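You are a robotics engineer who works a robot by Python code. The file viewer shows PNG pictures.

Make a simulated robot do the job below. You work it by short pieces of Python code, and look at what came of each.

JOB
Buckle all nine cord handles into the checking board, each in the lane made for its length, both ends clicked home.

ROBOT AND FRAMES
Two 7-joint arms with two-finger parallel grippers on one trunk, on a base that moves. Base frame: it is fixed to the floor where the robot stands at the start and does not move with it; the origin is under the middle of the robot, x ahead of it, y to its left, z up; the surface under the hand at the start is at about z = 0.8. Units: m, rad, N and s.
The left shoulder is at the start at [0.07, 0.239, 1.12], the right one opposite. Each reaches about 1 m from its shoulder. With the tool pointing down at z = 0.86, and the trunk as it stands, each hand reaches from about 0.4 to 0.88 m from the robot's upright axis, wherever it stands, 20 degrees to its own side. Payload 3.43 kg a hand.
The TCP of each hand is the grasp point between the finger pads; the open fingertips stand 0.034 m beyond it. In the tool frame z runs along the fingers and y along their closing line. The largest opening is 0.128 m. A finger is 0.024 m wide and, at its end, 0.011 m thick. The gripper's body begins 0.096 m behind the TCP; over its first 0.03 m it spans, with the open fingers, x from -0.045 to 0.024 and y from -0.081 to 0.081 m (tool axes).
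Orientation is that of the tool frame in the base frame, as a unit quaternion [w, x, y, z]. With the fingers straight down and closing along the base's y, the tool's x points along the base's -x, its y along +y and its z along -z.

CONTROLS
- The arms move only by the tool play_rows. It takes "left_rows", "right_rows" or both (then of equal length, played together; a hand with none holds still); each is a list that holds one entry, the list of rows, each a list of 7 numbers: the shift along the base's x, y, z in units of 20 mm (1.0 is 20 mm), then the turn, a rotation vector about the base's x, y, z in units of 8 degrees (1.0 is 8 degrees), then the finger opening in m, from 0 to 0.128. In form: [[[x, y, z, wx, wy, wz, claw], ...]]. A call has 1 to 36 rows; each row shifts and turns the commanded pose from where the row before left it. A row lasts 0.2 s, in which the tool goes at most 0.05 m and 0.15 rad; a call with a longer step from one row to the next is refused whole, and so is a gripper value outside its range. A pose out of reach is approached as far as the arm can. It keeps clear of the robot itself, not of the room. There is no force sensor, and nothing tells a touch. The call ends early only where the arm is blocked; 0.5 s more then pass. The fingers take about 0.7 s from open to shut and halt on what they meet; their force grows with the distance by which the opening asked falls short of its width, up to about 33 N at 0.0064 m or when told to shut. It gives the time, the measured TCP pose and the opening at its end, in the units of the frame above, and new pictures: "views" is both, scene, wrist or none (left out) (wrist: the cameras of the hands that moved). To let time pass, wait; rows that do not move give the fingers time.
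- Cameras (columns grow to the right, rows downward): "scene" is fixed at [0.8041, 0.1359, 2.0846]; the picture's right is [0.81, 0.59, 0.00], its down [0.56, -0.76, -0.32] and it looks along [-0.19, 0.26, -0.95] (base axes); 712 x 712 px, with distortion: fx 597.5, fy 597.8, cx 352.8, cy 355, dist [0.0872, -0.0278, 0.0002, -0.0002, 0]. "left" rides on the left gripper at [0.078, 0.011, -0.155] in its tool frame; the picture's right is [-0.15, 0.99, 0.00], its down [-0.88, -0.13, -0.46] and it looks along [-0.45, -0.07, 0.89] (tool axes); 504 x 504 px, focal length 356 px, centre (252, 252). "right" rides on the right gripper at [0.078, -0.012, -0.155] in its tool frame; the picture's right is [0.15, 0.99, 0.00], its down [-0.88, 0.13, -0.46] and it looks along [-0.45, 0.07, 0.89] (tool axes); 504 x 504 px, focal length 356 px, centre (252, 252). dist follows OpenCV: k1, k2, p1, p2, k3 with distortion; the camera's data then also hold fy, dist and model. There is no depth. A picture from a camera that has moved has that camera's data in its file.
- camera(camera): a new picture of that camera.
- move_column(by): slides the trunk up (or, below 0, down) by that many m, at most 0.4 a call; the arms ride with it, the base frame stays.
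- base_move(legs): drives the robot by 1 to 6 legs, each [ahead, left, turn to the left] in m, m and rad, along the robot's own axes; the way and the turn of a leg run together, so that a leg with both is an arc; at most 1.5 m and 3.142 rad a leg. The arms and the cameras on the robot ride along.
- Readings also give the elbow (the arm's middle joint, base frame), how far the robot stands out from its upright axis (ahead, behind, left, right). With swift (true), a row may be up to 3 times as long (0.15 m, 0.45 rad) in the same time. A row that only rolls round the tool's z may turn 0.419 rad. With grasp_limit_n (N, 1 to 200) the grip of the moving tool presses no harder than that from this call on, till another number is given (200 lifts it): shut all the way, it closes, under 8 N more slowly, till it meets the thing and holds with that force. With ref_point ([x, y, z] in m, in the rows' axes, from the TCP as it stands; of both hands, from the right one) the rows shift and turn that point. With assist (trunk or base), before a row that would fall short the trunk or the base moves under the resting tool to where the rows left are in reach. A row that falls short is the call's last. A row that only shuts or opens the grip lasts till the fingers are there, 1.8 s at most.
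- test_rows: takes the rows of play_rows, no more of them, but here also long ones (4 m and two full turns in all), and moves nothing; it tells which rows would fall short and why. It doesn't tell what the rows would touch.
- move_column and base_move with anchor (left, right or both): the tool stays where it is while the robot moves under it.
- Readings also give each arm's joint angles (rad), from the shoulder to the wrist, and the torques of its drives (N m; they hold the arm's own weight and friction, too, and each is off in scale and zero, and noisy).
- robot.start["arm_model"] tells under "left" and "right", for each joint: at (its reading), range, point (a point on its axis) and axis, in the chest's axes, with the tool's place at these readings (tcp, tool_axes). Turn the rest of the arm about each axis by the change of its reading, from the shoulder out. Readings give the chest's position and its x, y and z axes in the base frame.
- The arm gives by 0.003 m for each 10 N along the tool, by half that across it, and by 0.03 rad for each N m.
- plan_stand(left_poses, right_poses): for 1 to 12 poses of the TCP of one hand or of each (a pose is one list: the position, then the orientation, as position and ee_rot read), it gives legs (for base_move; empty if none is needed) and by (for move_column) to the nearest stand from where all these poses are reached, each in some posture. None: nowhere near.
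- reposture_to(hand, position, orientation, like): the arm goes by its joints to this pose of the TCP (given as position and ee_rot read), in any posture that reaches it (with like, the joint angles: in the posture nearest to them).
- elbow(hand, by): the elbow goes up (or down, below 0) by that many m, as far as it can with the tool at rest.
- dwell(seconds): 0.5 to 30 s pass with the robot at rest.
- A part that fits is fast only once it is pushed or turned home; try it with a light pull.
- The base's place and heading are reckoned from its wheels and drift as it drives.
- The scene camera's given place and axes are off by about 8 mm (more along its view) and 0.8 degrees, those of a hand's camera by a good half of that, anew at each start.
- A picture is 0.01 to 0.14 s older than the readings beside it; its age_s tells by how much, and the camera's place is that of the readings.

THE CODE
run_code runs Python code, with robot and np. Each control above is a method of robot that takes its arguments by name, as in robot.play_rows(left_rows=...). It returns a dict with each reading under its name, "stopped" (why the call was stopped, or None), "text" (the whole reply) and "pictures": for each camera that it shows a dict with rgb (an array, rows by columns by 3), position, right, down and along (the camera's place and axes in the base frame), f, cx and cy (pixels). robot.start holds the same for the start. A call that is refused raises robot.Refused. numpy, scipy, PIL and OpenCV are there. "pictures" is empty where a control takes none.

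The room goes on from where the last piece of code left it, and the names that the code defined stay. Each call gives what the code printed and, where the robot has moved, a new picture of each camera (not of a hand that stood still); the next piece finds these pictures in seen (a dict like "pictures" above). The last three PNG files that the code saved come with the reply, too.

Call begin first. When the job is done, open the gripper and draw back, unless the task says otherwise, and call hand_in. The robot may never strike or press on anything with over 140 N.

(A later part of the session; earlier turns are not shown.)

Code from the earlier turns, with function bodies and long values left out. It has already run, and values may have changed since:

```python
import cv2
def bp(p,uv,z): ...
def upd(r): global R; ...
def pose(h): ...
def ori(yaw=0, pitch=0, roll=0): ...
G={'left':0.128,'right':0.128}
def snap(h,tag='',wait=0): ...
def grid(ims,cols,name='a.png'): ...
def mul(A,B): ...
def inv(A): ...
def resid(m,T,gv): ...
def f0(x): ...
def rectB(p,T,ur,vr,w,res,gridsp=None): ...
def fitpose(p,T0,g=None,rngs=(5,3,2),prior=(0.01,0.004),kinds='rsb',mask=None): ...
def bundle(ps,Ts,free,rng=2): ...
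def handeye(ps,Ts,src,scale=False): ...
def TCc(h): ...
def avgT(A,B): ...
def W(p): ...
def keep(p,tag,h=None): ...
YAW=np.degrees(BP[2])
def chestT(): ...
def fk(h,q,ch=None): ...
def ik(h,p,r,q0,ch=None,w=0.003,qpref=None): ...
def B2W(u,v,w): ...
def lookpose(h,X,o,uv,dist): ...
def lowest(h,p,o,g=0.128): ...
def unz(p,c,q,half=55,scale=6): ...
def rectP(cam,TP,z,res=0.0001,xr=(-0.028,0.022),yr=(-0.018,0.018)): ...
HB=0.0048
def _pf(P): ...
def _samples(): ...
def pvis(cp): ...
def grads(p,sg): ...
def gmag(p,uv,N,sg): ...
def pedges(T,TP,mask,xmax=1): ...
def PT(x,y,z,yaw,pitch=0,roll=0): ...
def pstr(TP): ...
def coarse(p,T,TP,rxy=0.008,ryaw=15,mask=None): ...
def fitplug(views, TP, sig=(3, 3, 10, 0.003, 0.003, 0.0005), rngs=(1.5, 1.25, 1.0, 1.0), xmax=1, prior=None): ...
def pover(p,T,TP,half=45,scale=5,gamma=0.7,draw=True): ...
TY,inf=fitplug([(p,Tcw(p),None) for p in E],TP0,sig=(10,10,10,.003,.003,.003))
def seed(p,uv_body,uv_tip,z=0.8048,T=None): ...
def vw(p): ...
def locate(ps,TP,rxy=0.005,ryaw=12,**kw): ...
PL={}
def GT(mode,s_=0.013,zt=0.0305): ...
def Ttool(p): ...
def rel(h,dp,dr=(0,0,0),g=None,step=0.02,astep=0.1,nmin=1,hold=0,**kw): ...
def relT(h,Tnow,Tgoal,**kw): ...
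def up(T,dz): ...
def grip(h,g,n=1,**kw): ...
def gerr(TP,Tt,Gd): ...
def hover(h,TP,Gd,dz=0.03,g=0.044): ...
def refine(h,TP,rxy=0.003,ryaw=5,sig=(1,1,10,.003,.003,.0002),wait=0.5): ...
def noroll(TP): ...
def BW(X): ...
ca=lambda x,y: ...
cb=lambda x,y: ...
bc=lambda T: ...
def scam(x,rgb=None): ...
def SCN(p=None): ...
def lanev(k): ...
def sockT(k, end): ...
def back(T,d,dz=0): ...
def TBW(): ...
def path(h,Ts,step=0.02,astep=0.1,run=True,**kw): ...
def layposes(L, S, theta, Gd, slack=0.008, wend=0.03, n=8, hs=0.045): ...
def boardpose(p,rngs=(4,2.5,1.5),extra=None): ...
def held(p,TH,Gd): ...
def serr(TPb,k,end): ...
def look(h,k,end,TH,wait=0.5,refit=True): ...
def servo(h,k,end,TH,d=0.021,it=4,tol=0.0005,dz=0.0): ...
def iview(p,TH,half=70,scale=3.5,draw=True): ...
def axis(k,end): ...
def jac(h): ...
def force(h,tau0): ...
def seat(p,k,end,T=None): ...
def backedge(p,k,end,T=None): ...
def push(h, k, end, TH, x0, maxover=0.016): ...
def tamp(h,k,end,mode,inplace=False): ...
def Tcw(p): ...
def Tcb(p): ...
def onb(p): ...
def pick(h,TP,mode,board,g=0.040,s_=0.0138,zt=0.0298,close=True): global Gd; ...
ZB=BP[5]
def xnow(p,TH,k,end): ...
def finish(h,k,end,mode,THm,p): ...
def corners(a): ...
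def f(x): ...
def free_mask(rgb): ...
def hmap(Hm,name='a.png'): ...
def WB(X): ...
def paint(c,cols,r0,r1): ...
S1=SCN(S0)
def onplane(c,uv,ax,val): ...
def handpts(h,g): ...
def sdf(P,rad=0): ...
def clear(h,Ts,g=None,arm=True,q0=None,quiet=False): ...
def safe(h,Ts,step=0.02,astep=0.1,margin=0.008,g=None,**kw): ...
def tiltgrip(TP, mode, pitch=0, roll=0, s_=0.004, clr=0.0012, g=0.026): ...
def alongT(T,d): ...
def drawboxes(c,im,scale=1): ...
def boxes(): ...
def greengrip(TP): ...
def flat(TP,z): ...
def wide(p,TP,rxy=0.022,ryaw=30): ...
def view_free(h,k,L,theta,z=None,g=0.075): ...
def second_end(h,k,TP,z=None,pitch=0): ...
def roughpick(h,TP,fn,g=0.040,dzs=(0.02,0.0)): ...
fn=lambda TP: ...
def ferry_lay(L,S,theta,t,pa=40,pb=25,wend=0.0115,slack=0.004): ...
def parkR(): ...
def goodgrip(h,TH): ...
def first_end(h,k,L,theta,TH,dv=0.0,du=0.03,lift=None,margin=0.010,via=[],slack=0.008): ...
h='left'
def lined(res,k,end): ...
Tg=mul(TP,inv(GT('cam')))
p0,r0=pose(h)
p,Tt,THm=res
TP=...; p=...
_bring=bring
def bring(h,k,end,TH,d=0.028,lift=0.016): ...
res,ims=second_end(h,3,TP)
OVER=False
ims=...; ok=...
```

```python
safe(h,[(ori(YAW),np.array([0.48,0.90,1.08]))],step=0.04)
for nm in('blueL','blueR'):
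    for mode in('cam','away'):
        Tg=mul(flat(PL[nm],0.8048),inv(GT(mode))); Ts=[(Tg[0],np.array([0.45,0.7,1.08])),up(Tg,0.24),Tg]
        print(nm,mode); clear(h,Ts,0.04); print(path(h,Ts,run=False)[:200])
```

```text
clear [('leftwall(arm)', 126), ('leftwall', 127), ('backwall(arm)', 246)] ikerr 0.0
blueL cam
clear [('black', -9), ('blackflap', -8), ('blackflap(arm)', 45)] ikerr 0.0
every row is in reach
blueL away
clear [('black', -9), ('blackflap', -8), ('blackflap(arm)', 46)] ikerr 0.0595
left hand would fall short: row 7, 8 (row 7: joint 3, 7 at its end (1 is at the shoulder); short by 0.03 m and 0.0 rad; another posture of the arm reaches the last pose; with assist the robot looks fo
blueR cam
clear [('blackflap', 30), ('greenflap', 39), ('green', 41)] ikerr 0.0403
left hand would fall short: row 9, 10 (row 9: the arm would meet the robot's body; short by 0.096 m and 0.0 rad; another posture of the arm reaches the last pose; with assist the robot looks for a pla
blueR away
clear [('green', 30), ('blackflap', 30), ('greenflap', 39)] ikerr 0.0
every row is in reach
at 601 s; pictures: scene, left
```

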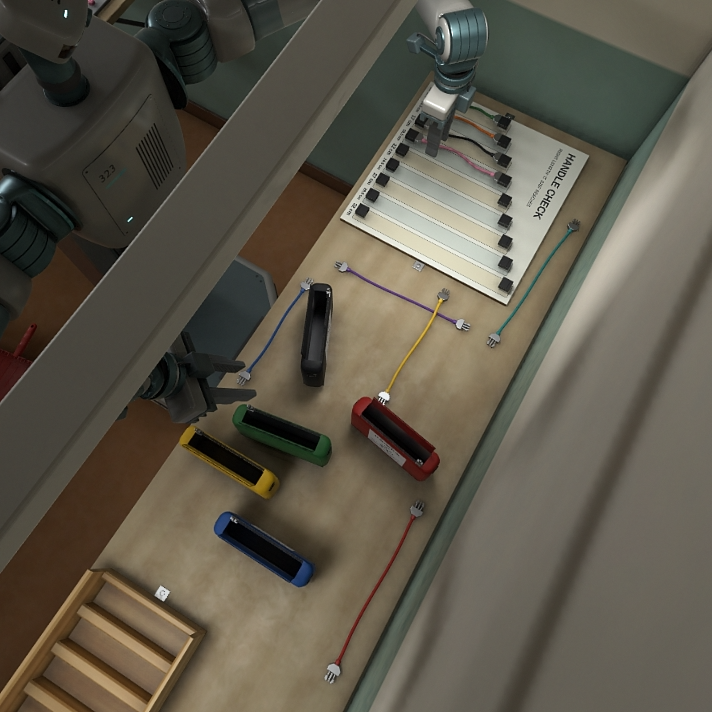

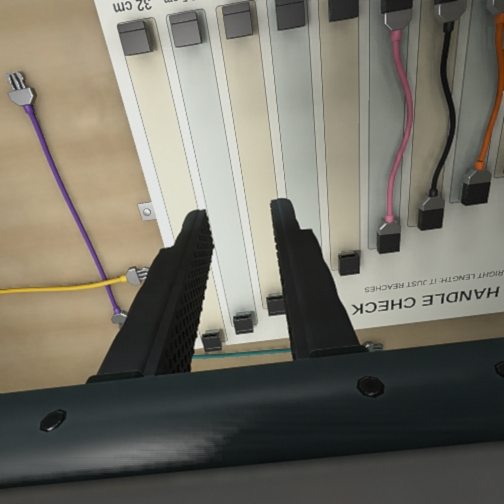

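```python
fn=lambda TP:tiltgrip(TP,'cam',28,0,s_=0.003,clr=0.001)
TP=flat(PL['blueL'],0.8048); Tg=fn(TP); THb=None
Ts=[(Tg[0],np.array([0.42,0.72,1.0])),alongT(Tg,0.12),alongT(Tg,0.05)]
c=clear(h,Ts+[Tg,up(Tg,0.3)],0.04)
if c>0.015 and safe(h,Ts,step=0.03,g=0.04):
    THb,ims=roughpick(h,TP,fn,dzs=(0.015,0.0)); grid(ims,3)
if THb is not None:
    print(pstr(THb))
    LP,A=ferry_lay(0.22,(0.10,0.10),-6,[THb[1][0],0,THb[1][2]],28,22,wend=0.0085); p0,r0=pose(h)
    Ts=[(r0,p0+[0,0,0.04]),(r0,p0+[0,-0.02,0.16]),(r0,np.array([p0[0],p0[1]-0.01,LP[0][1][2]])),(r0,np.array([0.42,0.80,LP[0][1][2]])),LP[0]]
    print(A,clear(h,Ts+LP),path(h,Ts+LP,run=False))
```

```text
clear [('black', 12), ('blackflap', 28), ('blackflap(arm)', 115)] ikerr 0.0
at 601 s; pictures: none, as the robot has not moved
```

```python
fn=lambda TP:tiltgrip(TP,'cam',36,0,s_=0.003,clr=0.001)
TP=flat(PL['blueL'],0.8048); Tg=fn(TP); THb=None
Ts=[(Tg[0],np.array([0.42,0.72,1.0])),alongT(Tg,0.12),alongT(Tg,0.05)]
c=clear(h,Ts+[Tg,up(Tg,0.3)],0.038)
if c>0.011 and safe(h,Ts,step=0.03,g=0.038):
    THb,ims=roughpick(h,TP,fn,dzs=(0.015,0.0)); grid(ims,3)
if THb is not None:
    print(pstr(THb))
    LP,A=ferry_lay(0.22,(0.10,0.10),-6,[THb[1][0],0,THb[1][2]],30,24,wend=0.011); p0,r0=pose(h)
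    Ts=[(r0,p0+[0,0,0.04]),(r0,p0+[0,-0.0,0.16]),(r0,np.array([p0[0],p0[1],LP[0][1][2]])),(r0,np.array([0.44,0.80,LP[0][1][2]])),LP[0]]
    print(A,clear(h,Ts+LP),path(h,Ts+LP,run=False))
```

```text
clear [('black', 13), ('blackflap', 29), ('leftwall(arm)', 115)] ikerr 0.0
clear [('black', 40), ('blackflap', 73), ('leftwall(arm)', 115)] ikerr 0.0
[378.8 574.3 804.8] ypr [97.2  1.5 -0.3] (272, 0.21)
[378.9 576.3 804.8] ypr [97.2  1.1 -0.5] (241, 0.14)
err [-0.8685  0.1016  0.5773] (251, 0.17)
width 0.0248
[ 8.5  0.6 32.6] ypr [  -0.1   36.1 -179.5]
clear [('black', 28), ('blackflap', 40), ('leftwall(arm)', 97)] ikerr 0.0
[0.3795 0.0706] 0.027686247672944028 every row is in reach
at 612 s; pictures: scene, left, a.png
```

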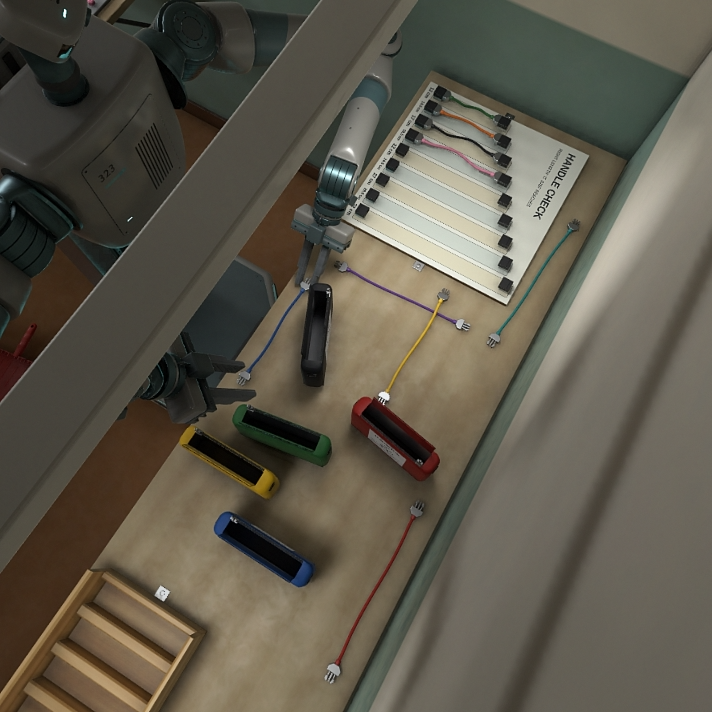

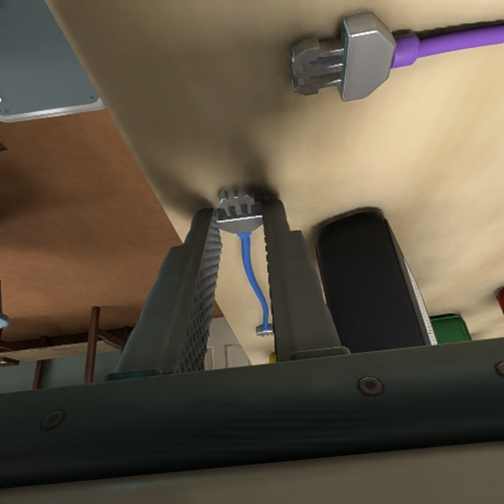

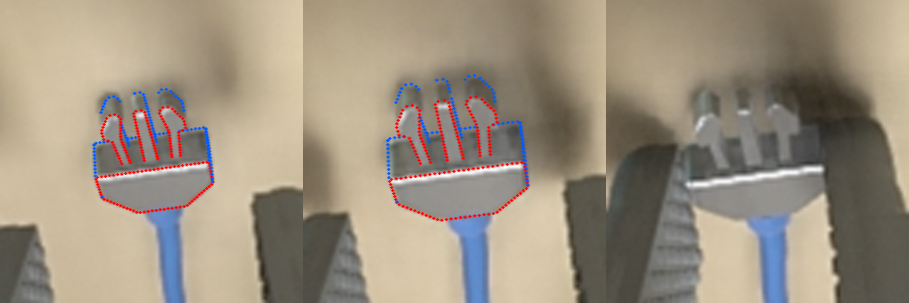

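```python
LP,A=ferry_lay(0.22,(0.09,0.09),-8,[THb[1][0],0,THb[1][2]],30,24,wend=0.011)
Ts=Ts[:-1]+[LP[0]]; print(A)
if safe(h,Ts,step=0.02):
    upd(robot.dwell(seconds=2))
    if safe(h,LP[1:],step=0.014):
        grip(h,0.042); rel(h,[0,0,0.05],step=0.015)
        TP=mul(TBW(),PT(0.09,0.09,HB,172)); Tg=mul(TP,inv(GT('cam')))
        safe(h,[up(Tg,0.05)],g=0.06)
        p=onb(snap(h,'f',0.5)); TP=wide(p,TP,0.012,20); TP,inf=locate([p],TP,0.002,5,sig=(2,2,10,.003,.003,.0002)); print(pstr(mul(inv(TBW()),TP)),inf)
        grid([pover(p,Tcw(p),TP,45,4)],1)
```

```text
[0.3683 0.0509]
clear [('black', 28), ('blackflap', 40), ('leftwall(arm)', 115)] ikerr 0.0
clear [('leftwall(arm)', 96), ('backwall', 214), ('black', 216)] ikerr 0.0
clear [('leftwall(arm)', 101), ('black', 210), ('blackflap', 220)] ikerr 0.0
[92.1 91.3  4.8] ypr [169.5  -0.6   0.6] (240, 0.2)
at 636 s; pictures: scene, left, a.png
```

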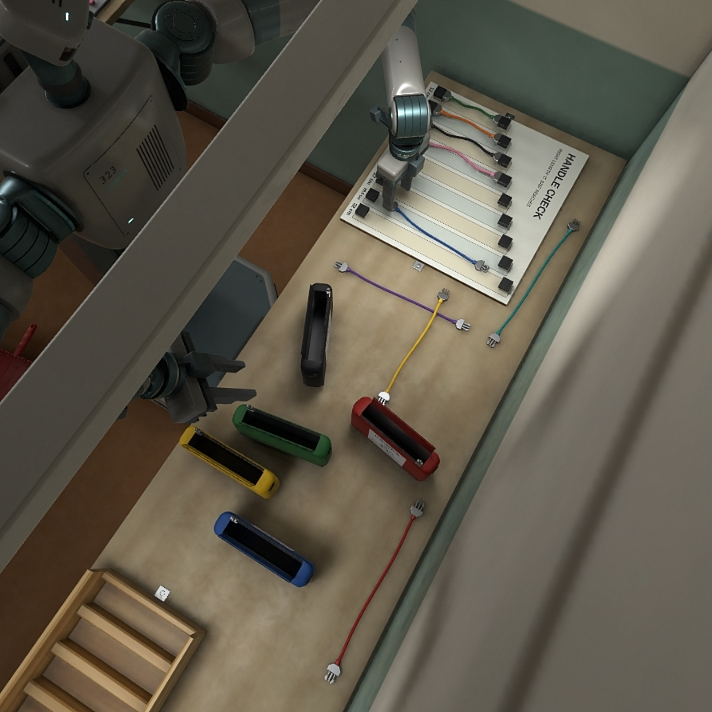

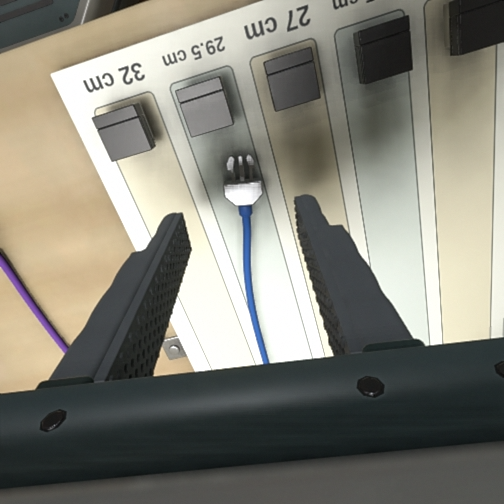

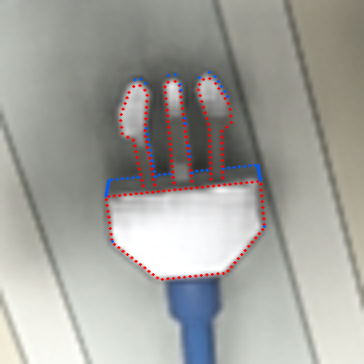

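```python
def do_first(h,k,L,theta,TH,ims,thf=None,zf=None,**kw):
    if not goodgrip(h,TH): grid(ims,4,'a.png'); print('grip not good'); return None,None
    res=first_end(h,k,L,theta,TH,**kw)
    if res: ims=ims+[iview(res[0],res[2],45,3)]
    grid(ims,4,'a.png')
    if not lined(res,k,'n'): print('not lined'); return None,None
    ok,ims=finish(h,k,'n','cam',res[2],res[0]); p=TP=None
    if ok:
        p,TP=view_free(h,k,L,theta+1 if thf is None else thf,zf)
        if p is not None: ims.append(cv2.resize(pover(p,Tcw(p),TP,45,4),(360,380)))
    grid(ims,3,'b.png'); return p,TP
def do_second(h,k,TP,**kw):
    res,ims=second_end(h,k,TP,**kw)
    if ims: grid(ims,4,'a.png')
    if lined(res,k,'f'):
        ok,ims=finish(h,k,'f','away',res[2],res[0]); grid(ims,2,'b.png'); return ok
    print('not lined')
TH,ims=pick(h,flat(TP,ZB+HB),'cam',True)
p,TP=do_first(h,5,0.22,-27,TH,ims)
```

```text
pick [417.6 860.7 817. ] ypr [174.3   0.    0. ] [ 0.37  0.47 -0.31] [0.1 0.1 0.8] (249, 0.21)
held 0.0248 (array([ 0.06, -0.47, -0.34]), array([-0. , -0.1,  0.5])) (208, 0.24)
A [0.3315 0.1089]
clear [('leftwall(arm)', 95), ('backwall(arm)', 187), ('backwall', 194)] ikerr 0.0
shoulder [-23.15  -0.35  -0.27] tip [-6.15 -0.08 -0.43] ypr [0.9 0.5 0.3] | inhand [13.9 -0.2 29.4] (679, 0.89, [0.3, -0.6, -0.6]) (245, 0.29)
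shoulder [-21.16   0.63   0.62] tip [-4.16  0.63  0.6 ] ypr [0.  0.1 0. ] | inhand [13.8 -0.2 29.4] (679, 0.87, [0.6, -1.0, -0.7]) (249, 0.29)
shoulder [-21.05   0.7   -0.56] tip [-4.05  0.72 -0.69] ypr [0.1 0.4 0. ] | inhand [13.9 -0.2 29.4] (671, 0.87, [0.1, -0.2, -0.6]) (240, 0.28)
shoulder [-20.61  -0.1   -0.47] tip [-3.61  0.03 -0.42] ypr [ 0.4 -0.2 -0. ] | inhand [14.  -0.1 29.4] (659, 0.9, [0.3, -0.5, -0.9]) (243, 0.26)
push -11:-12.3/4N 2:-4.7/12N 5:-0.1/10N 6:-0.0/11N
back edge -16.5
tamp [-14.1   0.5  -6. ] back edge -15.95
clear [('leftwall(arm)', 96), ('backwall(arm)', 188), ('backwall', 196)] ikerr 0.0
free [284.5 111.4   4.8] ypr [-36.9  -1.4   0.7] (209, 0.24)
at 680 s; pictures: scene, left, a.png, b.png
```

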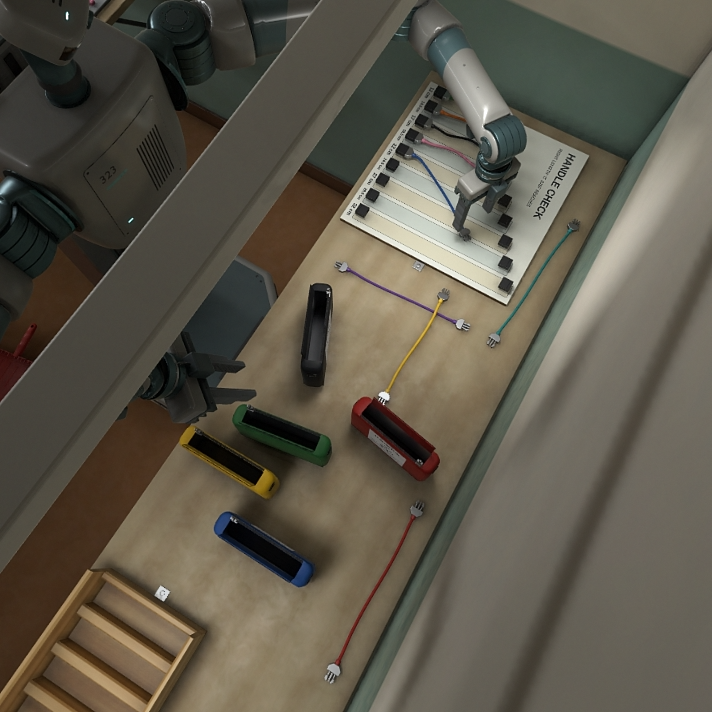

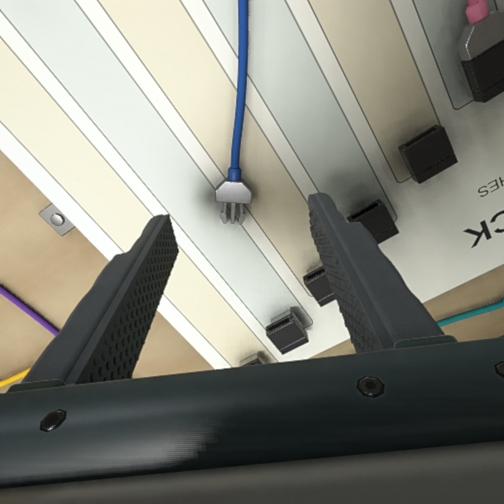

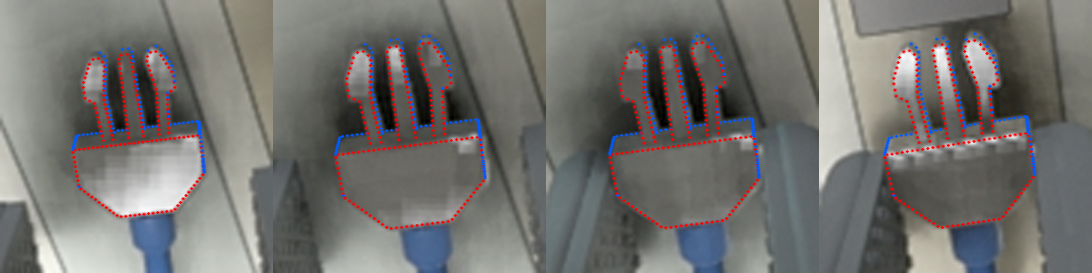

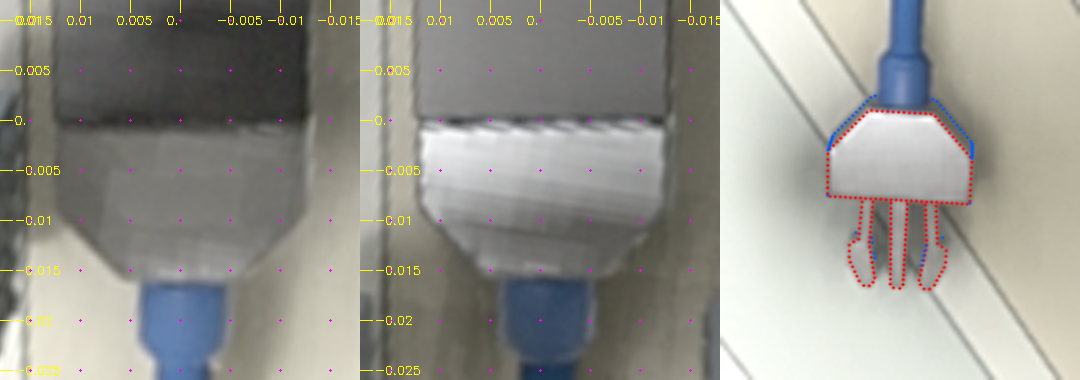

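```python
if do_second(h,5,TP):
    Tg=mul(noroll(TY),inv(GT('cam')))
    if safe(h,[(ori(YAW),np.array([0.60,0.98,0.93])),up(Tg,0.07)],step=0.035,g=0.06):
        p=snap(h,'y',0.5); TP,inf=locate([p],TY,0.004,6,sig=(2,2,10,.003,.003,.0003)); print(pstr(TP),inf)
```

```text
clear [('backwall(arm)', 193), ('leftwall(arm)', 195), ('backwall', 195)] ikerr 0.0
pick [606.7 902.  817. ] ypr [-30.9   0.    0. ] [ 0.33 -0.34 -0.37] [-0.  -0.3  0.1] (220, 0.24)
held 0.0247 (array([ 0.56, -0.1 , -0.44]), array([ 0.1, -0.8,  0.3])) (176, 0.26)
clear [('leftwall(arm)', 171), ('backwall(arm)', 197), ('backwall', 199)] ikerr 0.0
shoulder [-28.88  -0.51   0.94] tip [-11.9   -1.05   1.26] ypr [-1.8 -1.1 -0.2] | inhand [-13.3   0.2  29.3] (442, 0.98, [0.2, -0.2, -0.7]) (160, 0.26)
shoulder [-21.4    0.01  -1.35] tip [-4.4   0.14 -1.33] ypr [ 0.4 -0.1  0.1] | inhand [-13.2   0.1  29.3] (426, 0.98, [0.1, 1.4, 0.2]) (164, 0.29)
shoulder [-21.13  -0.2    0.41] tip [-4.13 -0.4   0.48] ypr [-0.7 -0.2  0. ] | inhand [-13.4   0.2  29.3] (434, 0.97, [-0.4, 0.3, -1.0]) (164, 0.24)
push -11:-12.1/3N 2:-1.4/9N 3:-0.5/9N
back edge -17.35
tamp [16.7 -0.7  2.4] back edge -16.9
clear [('backwall', 142), ('backwall(arm)', 162), ('leftwall(arm)', 173)] ikerr 0.0
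[652.1 744.4 804.7] ypr [99.5  6.3  0.6] (260, 0.24)
at 713 s; pictures: scene, left, a.png, b.png
```

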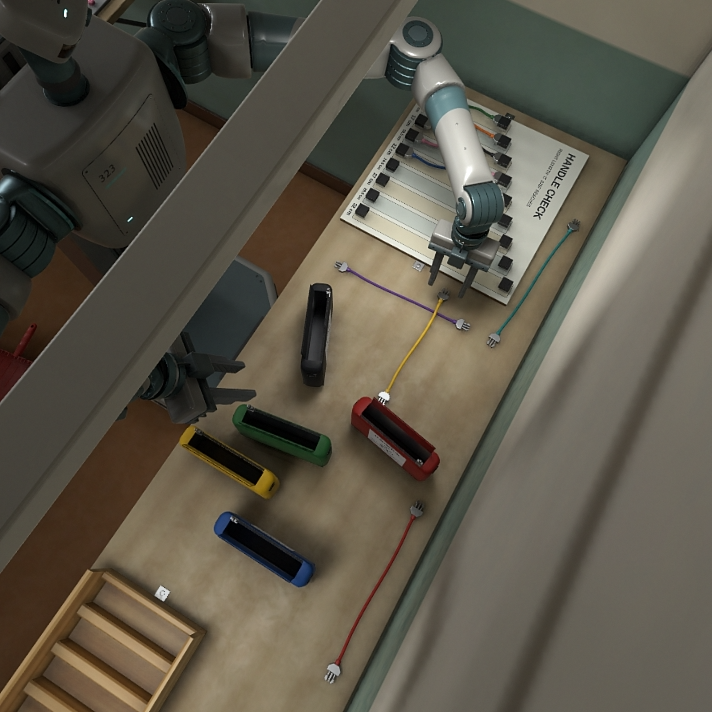

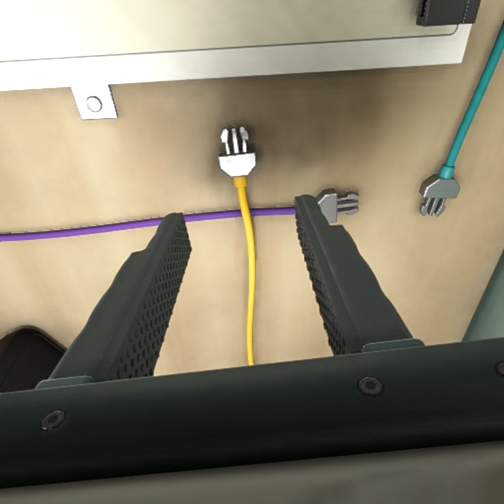

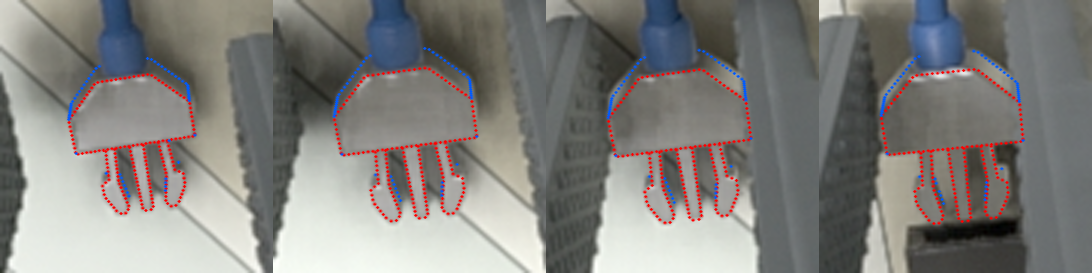

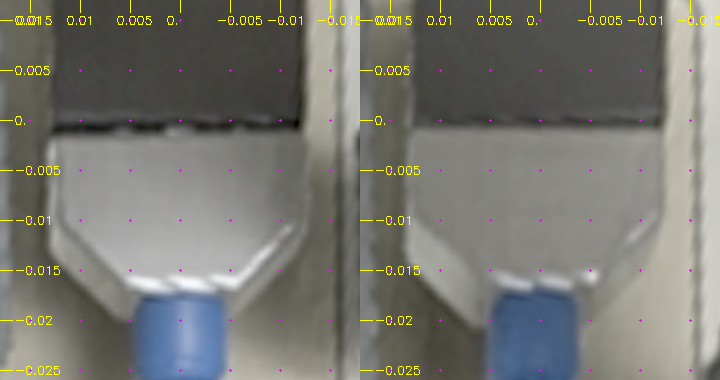

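```python
pa=p; o=ori(YAW,35); pv=lookpose('left',TP[1],o,(252,70),0.19); print(pv,lowest(h,pv,o))
if safe(h,[(o,pv+[0,0,0.03]),(o,pv)],step=0.03):
    pb=snap(h,'y',0.5); TP,inf=locate([pb,pa],TP,0.002,3,sig=(3,6,10,.003,.003,.0007)); print(pstr(TP),inf)
    y_,pi_,_=TP[0].as_euler('ZYX',degrees=True); TP=PT(TP[1][0],TP[1][1],0.8047,y_,min(pi_,8.3)); Tg=mul(TP,inv(GT('cam')))
    if inf[1]<0.35 and safe(h,[up(Tg,0.06)],step=0.03,g=0.04):
        TH,ims=pick(h,TP,'cam',False)
        p,TP=do_first(h,6,0.245,-22,TH,ims)
```

```text
[0.6921 0.7317 0.8801] 0.8453616339696507
clear [('black', 138), ('backwall', 143), ('blackflap(arm)', 144)] ikerr 0.0
[652.1 744.9 805.8] ypr [99.8  5.5 -2. ] (517, 0.25)
clear [('backwall', 142), ('black', 156), ('blackflap(arm)', 156)] ikerr 0.0
pick [652.1 745.  804.7] ypr [99.4  5.5  0. ] [ 0.18 -0.04 -0.67] [0.1 0.2 0.1] (250, 0.21)
held 0.0247 (array([ 0.18, -0.09, -0.7 ]), array([ 0.2, -0.2, -0.1])) (217, 0.24)
A [0.3647 0.0715]
clear [('leftwall(arm)', 103), ('backwall', 137), ('backwall(arm)', 156)] ikerr 0.0
shoulder [-26.59  -0.59  -0.41] tip [-9.59 -0.71 -0.61] ypr [-0.4  0.7  0.3] | inhand [13.7 -0.  29. ] (658, 0.91, [0.3, 0.3, -0.6]) (213, 0.24)
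shoulder [-21.11   0.     0.24] tip [-4.11  0.03  0.4 ] ypr [ 0.1 -0.5  0. ] | inhand [13.6 -0.1 29. ] (668, 0.84, [0.2, -1.4, -1.2]) (216, 0.24)
push -11:-12.9/3N 2:-5.2/12N 5:-0.9/10N 6:-0.3/10N
back edge -16.4
tamp [-15.8  -0.5 -11.5] back edge -15.75
clear [('leftwall(arm)', 103), ('backwall(arm)', 156), ('backwall', 166)] ikerr 0.0
free [330.8 101.5   4.8] ypr [-22.4   0.8   1.6] (225, 0.13)
at 770 s; pictures: scene, left, a.png, b.png
```

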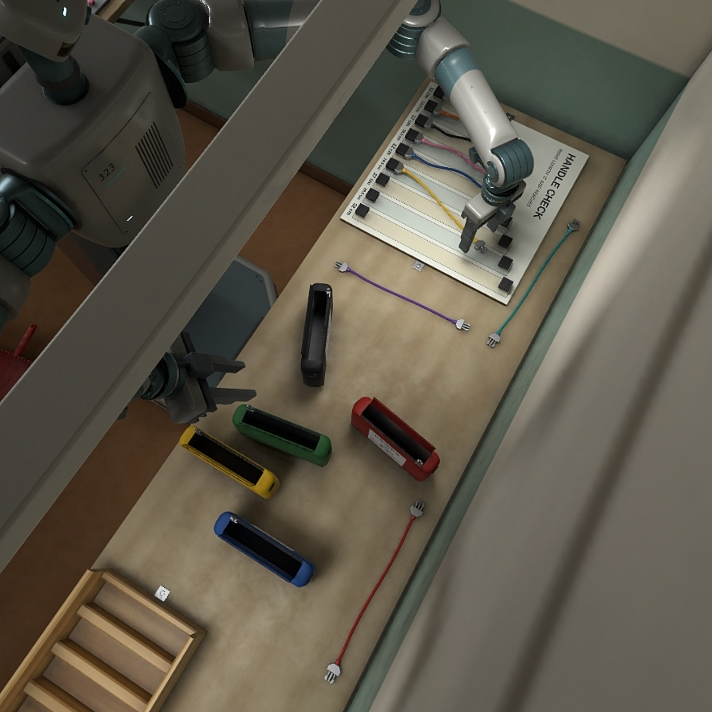

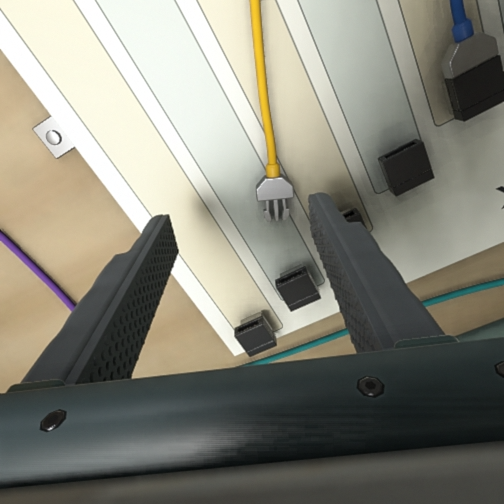

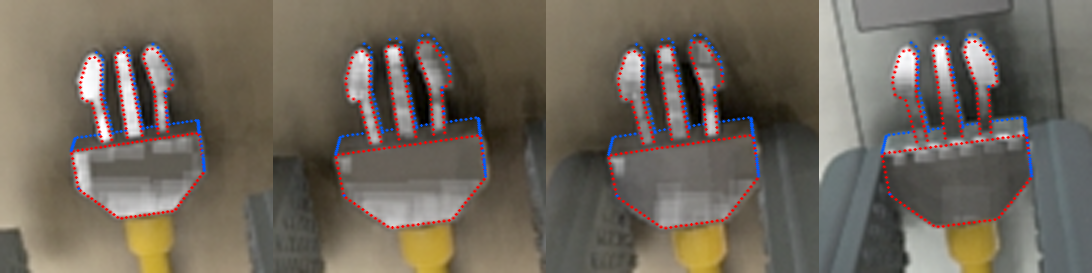

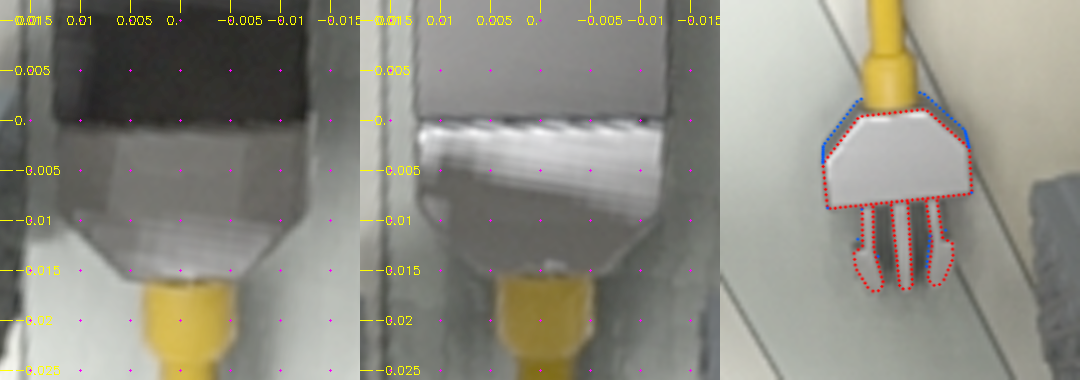

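```python
if do_second(h,6,TP):
    TP=flat(PL['purpleN'],0.8048); Tg=mul(TP,inv(GT('cam',0.0138,0.0298)))
    if safe(h,[(ori(YAW),np.array([0.55,0.85,0.96])),(Tg[0],Tg[1]+[0,0.03,0.10])],step=0.035,g=0.07):
        p=snap(h,'y',0.5); TP,inf=locate([p],TP,0.004,6,sig=(1,1,10,.003,.003,.0003)); print(pstr(TP),inf)
        clear(h,[up(Tg,0.05),Tg],0.04); print(path(h,[up(Tg,0.05),Tg],run=False))
```

```text
clear [('backwall(arm)', 153), ('backwall', 163), ('leftwall(arm)', 230)] ikerr 0.0
pick [654.3 896.9 817. ] ypr [-16.5   0.    0. ] [ 0.03  0.49 -0.25] [-0.1 -0.  -0.4] (213, 0.3)
held 0.0246 (array([-0.12, -0.08, -0.32]), array([-0.2, -0.8, -0.2])) (169, 0.3)
clear [('backwall(arm)', 156), ('backwall', 166), ('leftwall(arm)', 196)] ikerr 0.0
shoulder [-28.15  -1.86   0.01] tip [-11.15  -2.15   0.46] ypr [-1.  -1.5  0.1] | inhand [-13.9   0.1  29.4] (443, 0.98, [0.5, 0.3, -1.4]) (165, 0.32)
shoulder [-20.66  -0.61   0.56] tip [-3.66 -0.51  0.56] ypr [ 0.4  0.  -0.1] | inhand [-13.9   0.1  29.4] (438, 0.96, [-0.3, 1.1, -1.1]) (168, 0.36)
push -11:-12.9/2N 2:-1.7/10N 5:-0.5/10N 6:-0.3/12N
back edge -16.85
tamp [14.9  0.4  3.8] back edge -16.9
clear [('black', 62), ('blackflap', 78), ('backwall(arm)', 176)] ikerr 0.0
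[415.5 659.9 804.7] ypr [-171.1   -0.     0.3] (259, 0.25)
clear [('black', 11), ('blackflap', 27), ('blackflap(arm)', 82)] ikerr 0.0
every row is in reach
at 800 s; pictures: scene, left, a.png, b.png
```

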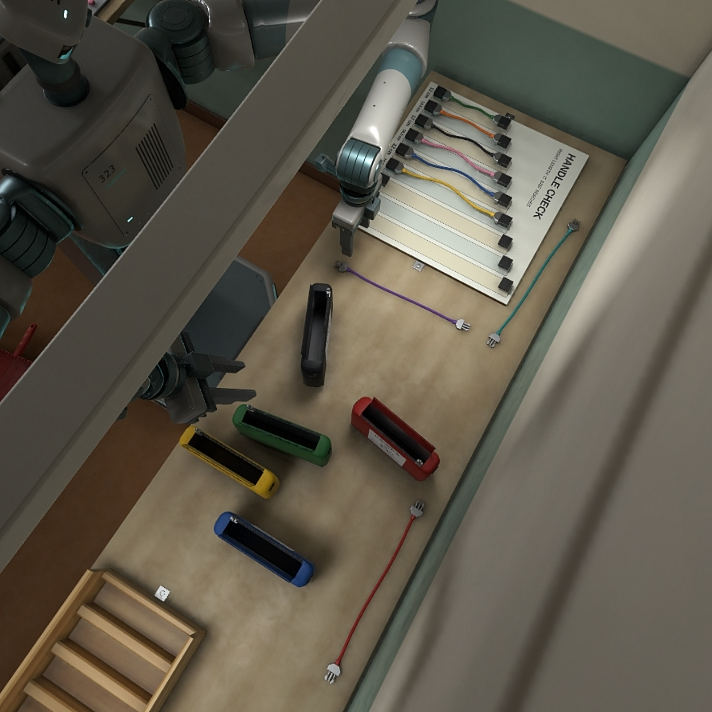

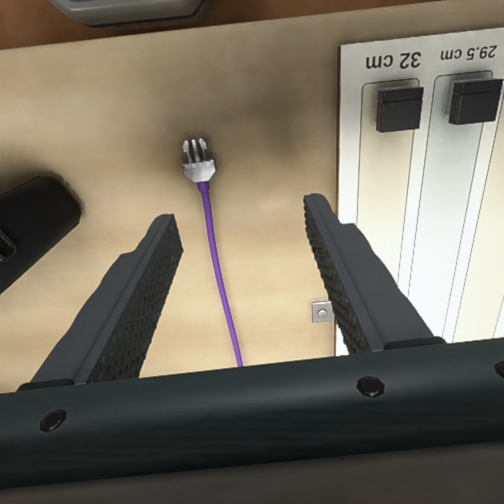

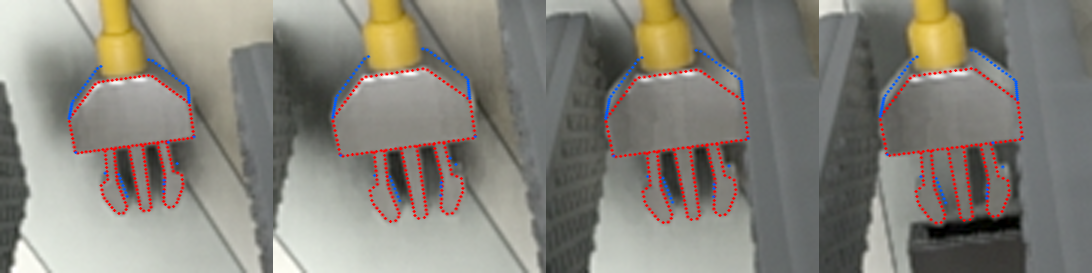

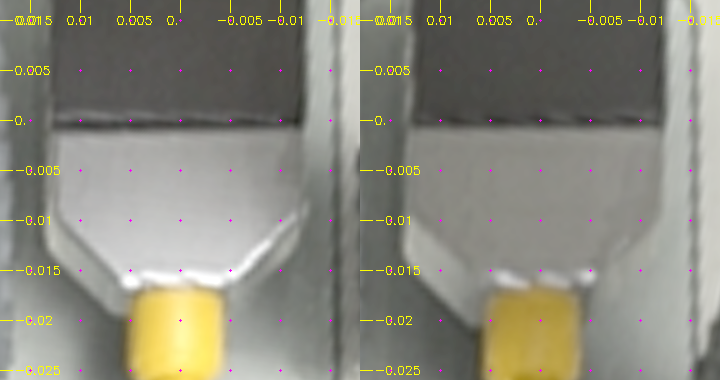

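```python
TP=flat(TP,0.8048); Tg=mul(TP,inv(GT('cam')))
if safe(h,[up(Tg,0.06)],g=0.04):
    TH,ims=pick(h,TP,'cam',False)
    p0,r0=pose(h)
    p,TP=do_first(h,7,0.27,-16,TH,ims,slack=0.02,lift=[(r0,p0+[0,0.004,0.05]),(r0,np.array([p0[0]+0.1,p0[1]+0.03,1.175]))])
```

```text
clear [('blackflap', 33), ('black', 47), ('blackflap(arm)', 128)] ikerr 0.0
pick [415.6 660.4 804.8] ypr [-172.9    0.     0. ] [ 0.31  0.12 -0.42] [ 0.1 -0.2  0.1] (229, 0.25)
held 0.0247 (array([ 0.07, -0.39, -0.46]), array([ 0.2, -0.8, -0.4])) (217, 0.25)
A [0.3874 0.0478]
clear [('black', 14), ('blackflap', 27), ('blackflap(arm)', 94)] ikerr 0.0
shoulder [-25.54   0.39   2.47] tip [-8.54  0.69  2.47] ypr [1. 0. 0.] | inhand [13.6 -0.2 29.3] (622, 0.92, [0.8, 0.2, -1.0]) (212, 0.25)
shoulder [-21.16   0.07  -0.18] tip [-4.16  0.09 -0.14] ypr [ 0.1 -0.1  0. ] | inhand [13.6 -0.2 29.3] (631, 0.89, [0.2, -0.3, -1.0]) (214, 0.25)
push -11:-12.6/4N 2:-5.4/11N 5:-2.3/10N 7:-0.3/12N 8:-0.3/13N
back edge -16.2
tamp [-17.3   0.7  -7.4] back edge -15.9
clear [('leftwall(arm)', 114), ('backwall(arm)', 123), ('backwall', 133)] ikerr 0.0
free [353.9  40.4   4.8] ypr [-10.7  -1.2   0.8] (235, 0.13)
at 852 s; pictures: scene, left, a.png, b.png
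```

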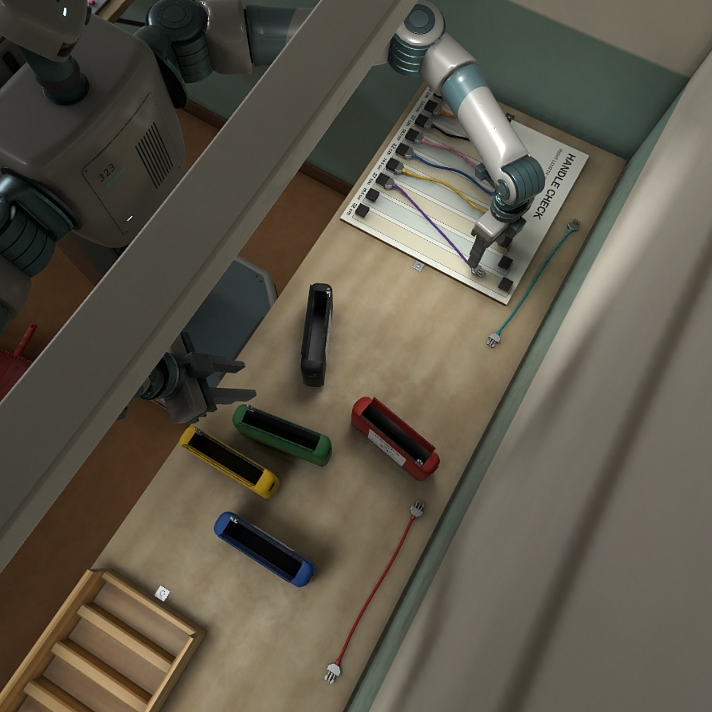

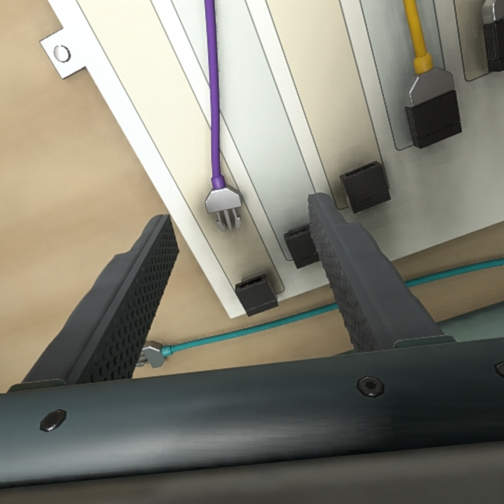

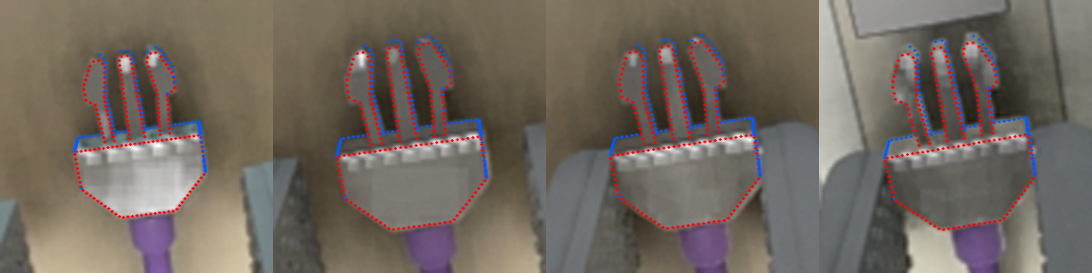

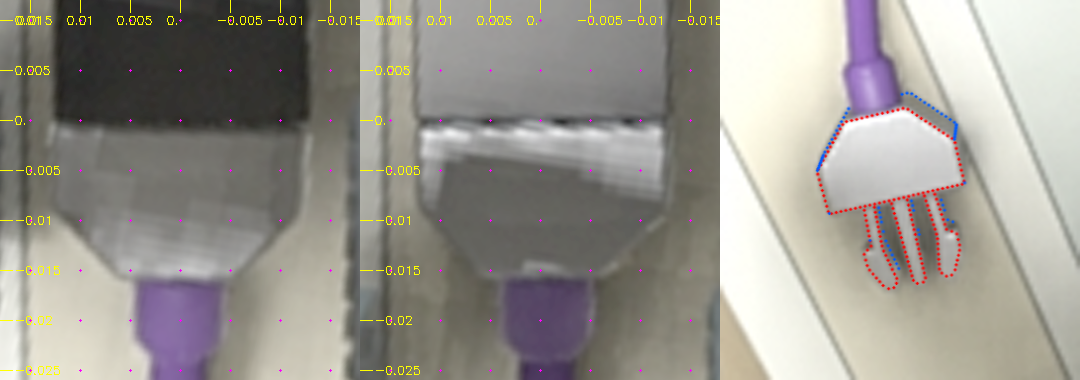

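```python
if do_second(h,7,TP):
    safe(h,[(ori(YAW),np.array([0.55,0.98,0.97])),(ori(YAW),np.array([0.36,1.12,1.0]))],step=0.04)
    if safe('right',[(ori(75,95),np.array([0.55,0.38,1.22]))],step=0.04,g=0.128):
        pu=snap('right','up',0.5)
```

```text
clear [('backwall(arm)', 126), ('backwall', 136), ('black', 259)] ikerr 0.0
pick [683.8 838.9 817. ] ypr [-4.9  0.   0. ] [ 0.22  0.62 -0.23] [-0.2 -0.3  0.5] (225, 0.29)
held 0.0248 (array([ 0.09, -0.18, -0.3 ]), array([-0.2, -1.1,  0.3])) (187, 0.34)
clear [('backwall(arm)', 131), ('backwall', 141), ('leftwall(arm)', 229)] ikerr 0.0
shoulder [-30.01  -0.04  -0.77] tip [-13.02  -0.42  -0.41] ypr [-1.3 -1.2  0.2] | inhand [-13.6   0.2  29.5] (419, 0.97, [0.2, 0.3, -1.4]) (170, 0.35)
shoulder [-21.22   0.18  -0.49] tip [-4.22  0.26 -0.64] ypr [0.3 0.5 0.2] | inhand [-13.5  -0.   29.5] (412, 0.97, [-0.1, 0.1, -1.0]) (162, 0.35)
shoulder [-21.03  -0.03   0.41] tip [-4.03  0.05  0.47] ypr [ 0.3 -0.2 -0.3] | inhand [-13.6  -0.   29.5] (413, 0.94, [0.1, -0.1, -1.1]) (170, 0.36)
push -11:-12.7/3N 2:-4.2/12N 5:-0.5/11N 6:-0.1/13N
back edge -16.9
tamp [16.6 -0.9  4.6] back edge -16.75
clear [('leftwall(arm)', 84), ('leftwall', 95), ('backwall(arm)', 155)] ikerr 0.0
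clear [('greenflap', 126), ('yellowflap', 127), ('yellowflap(arm)', 137)] ikerr 0.0001
at 889 s; pictures: scene, right, left, a.png, b.png
```

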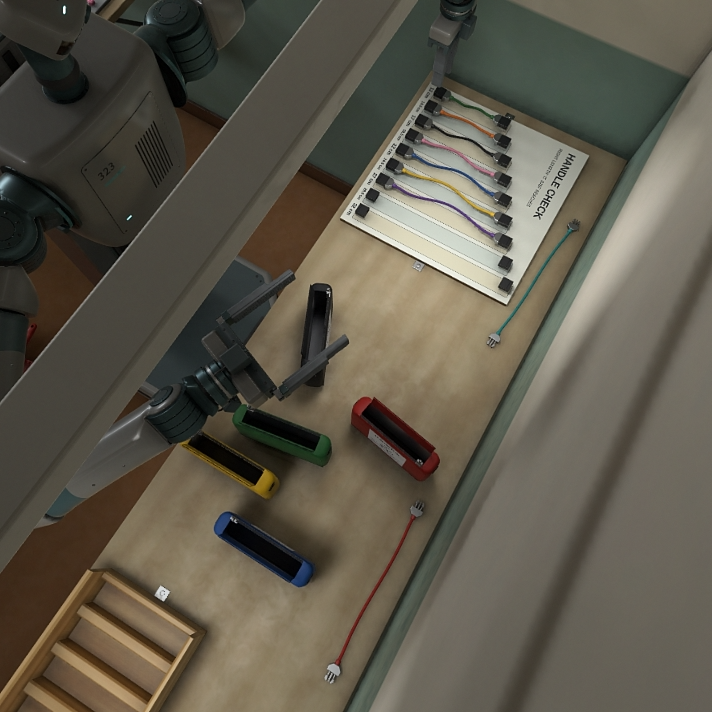

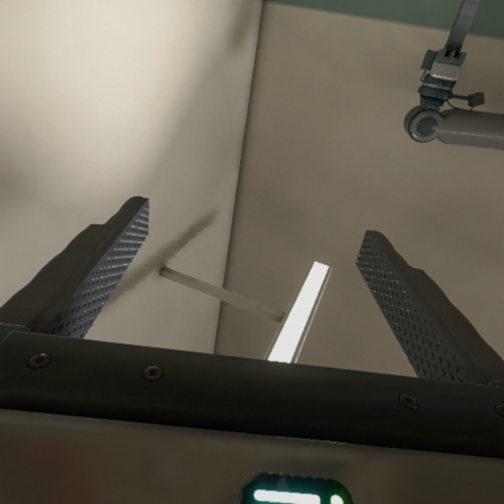

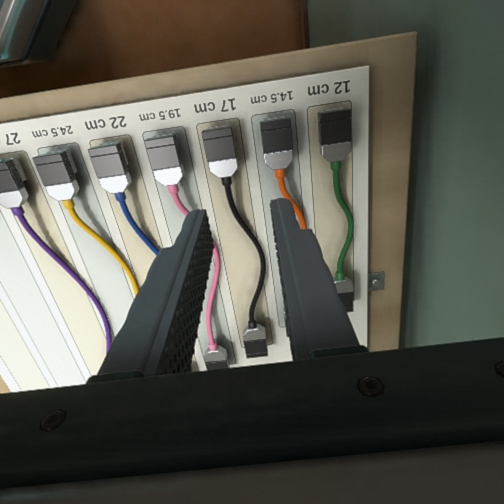

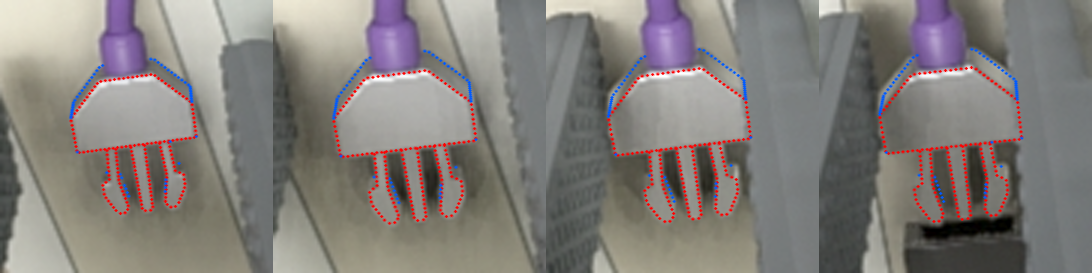

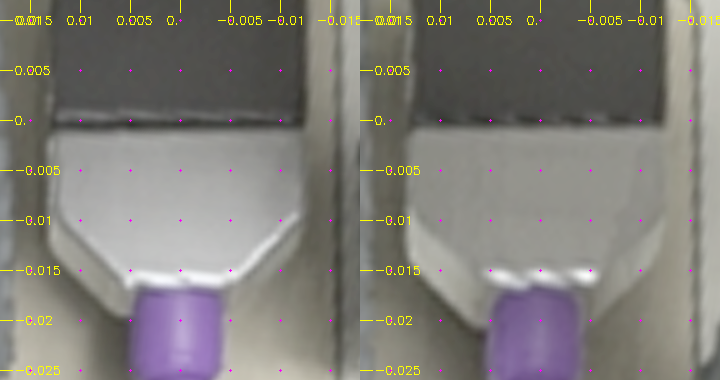

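```python
cu=W(pu); print('bracket',BW(onplane(cu,np.array([163,270.]),0,0.538)))
for z in (1.6,1.65,1.7,1.75): print(z,WB(bp(cu,np.array([[314,262.],[268,360]]),z))[:,:2].ravel(),WB(bp(S1,np.array([[415,0.],[0,570]]),z))[:,:2].ravel())
h='right'
def tipT(u,v,w,pitch,yaw=0):  # lowest (camera-side) fingertip edge at board coordinates
    r=ori(YAW+yaw,pitch); return (r,BW([u,v,w])-r.apply([0.012,0,0.034]))
Rb=WB(PL['redL'][1]); print(Rb); wt=0.8-ZB
gs=0.11; vs=Rb[1]-0.019-(gs/2+0.0055)
A0=tipT(0.503,vs,wt+0.022,25); A1=tipT(0.503,vs,wt+0.0012,25); A2_=tipT(0.425,vs,wt+0.0012,25)
Ts=[(ori(40,45),np.array([0.62,0.25,1.16])),(A0[0],np.array([0.76,0.23,1.10])),up(tipT(0.48,vs,wt,25),0.12),A0]
G[h]=gs; print(clear(h,Ts+[A1,A2_]),path(h,Ts+[A1,A2_],run=False))
if safe(h,Ts,step=0.03,g=gs):
    p=snap(h,'sw',0.5); TP,inf=locate([p],flat(PL['redL'],0.8048),0.003,4,sig=(1,1,10,.003,.003,.0003)); print(pstr(TP),inf,WB(TP[1]))
```

```text
bracket [0.8618 0.9026 1.6659]
1.6 [ 0.1945  0.2483  0.1933 -0.1168] [ 0.1881 -0.1595  0.1914 -0.804 ]
1.65 [ 0.2013  0.332   0.1999 -0.0713] [ 0.2105 -0.213   0.2134 -0.7907]
1.7 [ 0.2081  0.4158  0.2066 -0.0258] [ 0.2329 -0.2665  0.2355 -0.7775]
1.75 [0.2149 0.4996 0.2132 0.0197] [ 0.2553 -0.3201  0.2576 -0.7643]
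[ 0.4894 -0.5101 -0.0075]
clear [('backwall', 12), ('greenflap', 19), ('yellow', 30)] ikerr 0.0002
0.012248613111120243 every row is in reach
clear [('backwall', 12), ('red', 48), ('redflap', 52)] ikerr 0.0002
[877.9 307.2 804.9] ypr [96.  -1.7 -1.1] (234, 0.28) [ 0.4895 -0.5092 -0.0074]
at 896 s; pictures: scene, right
```

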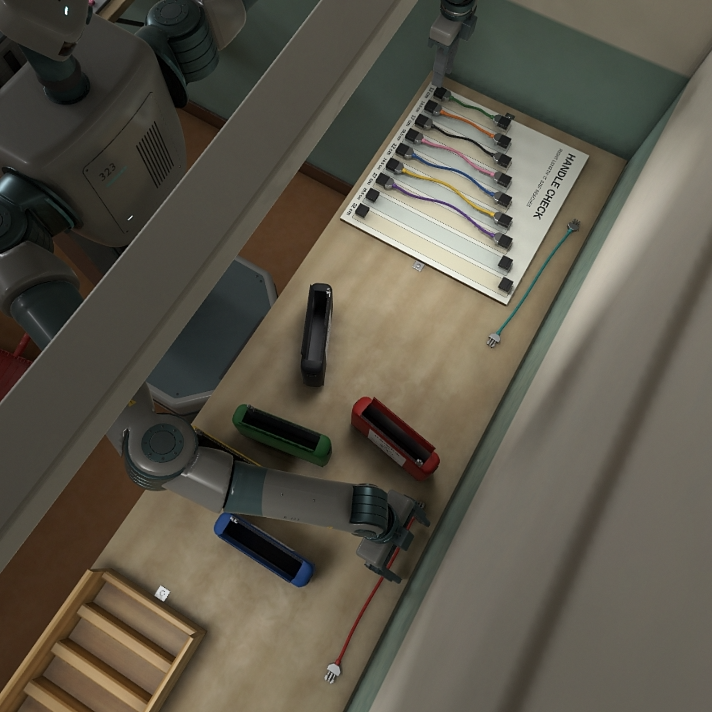

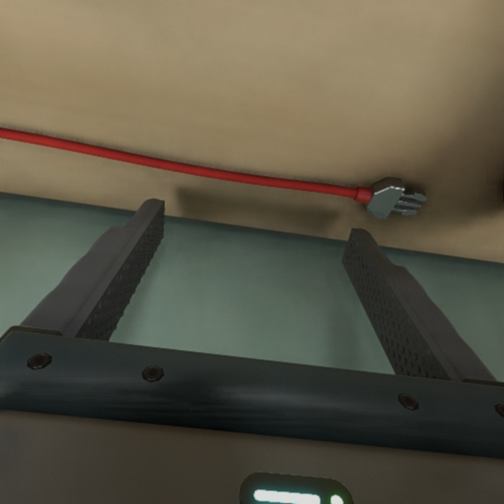

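```python
relT(h,Ttool(p),A1,step=0.005,hold=1)
p=snap(h,'sw',0.5); e=A1[1]-Ttool(p)[1]; print(e*1000)
rel(h,TBW()[0].apply([-0.073,0,0])+[0,0,e[2]*0.7],step=0.006)
p=snap(h,'sw',0.5); print(Ttool(p)[1]-A1[1])
rel(h,TBW()[0].apply([0.012,0,0]),step=0.006); rel(h,[0,0,0.07],step=0.015)
```

```text
[-1.6166 -0.3271  0.8578]
[-0.0723 -0.0078 -0.0002]
at 904 s; pictures: scene, right
```

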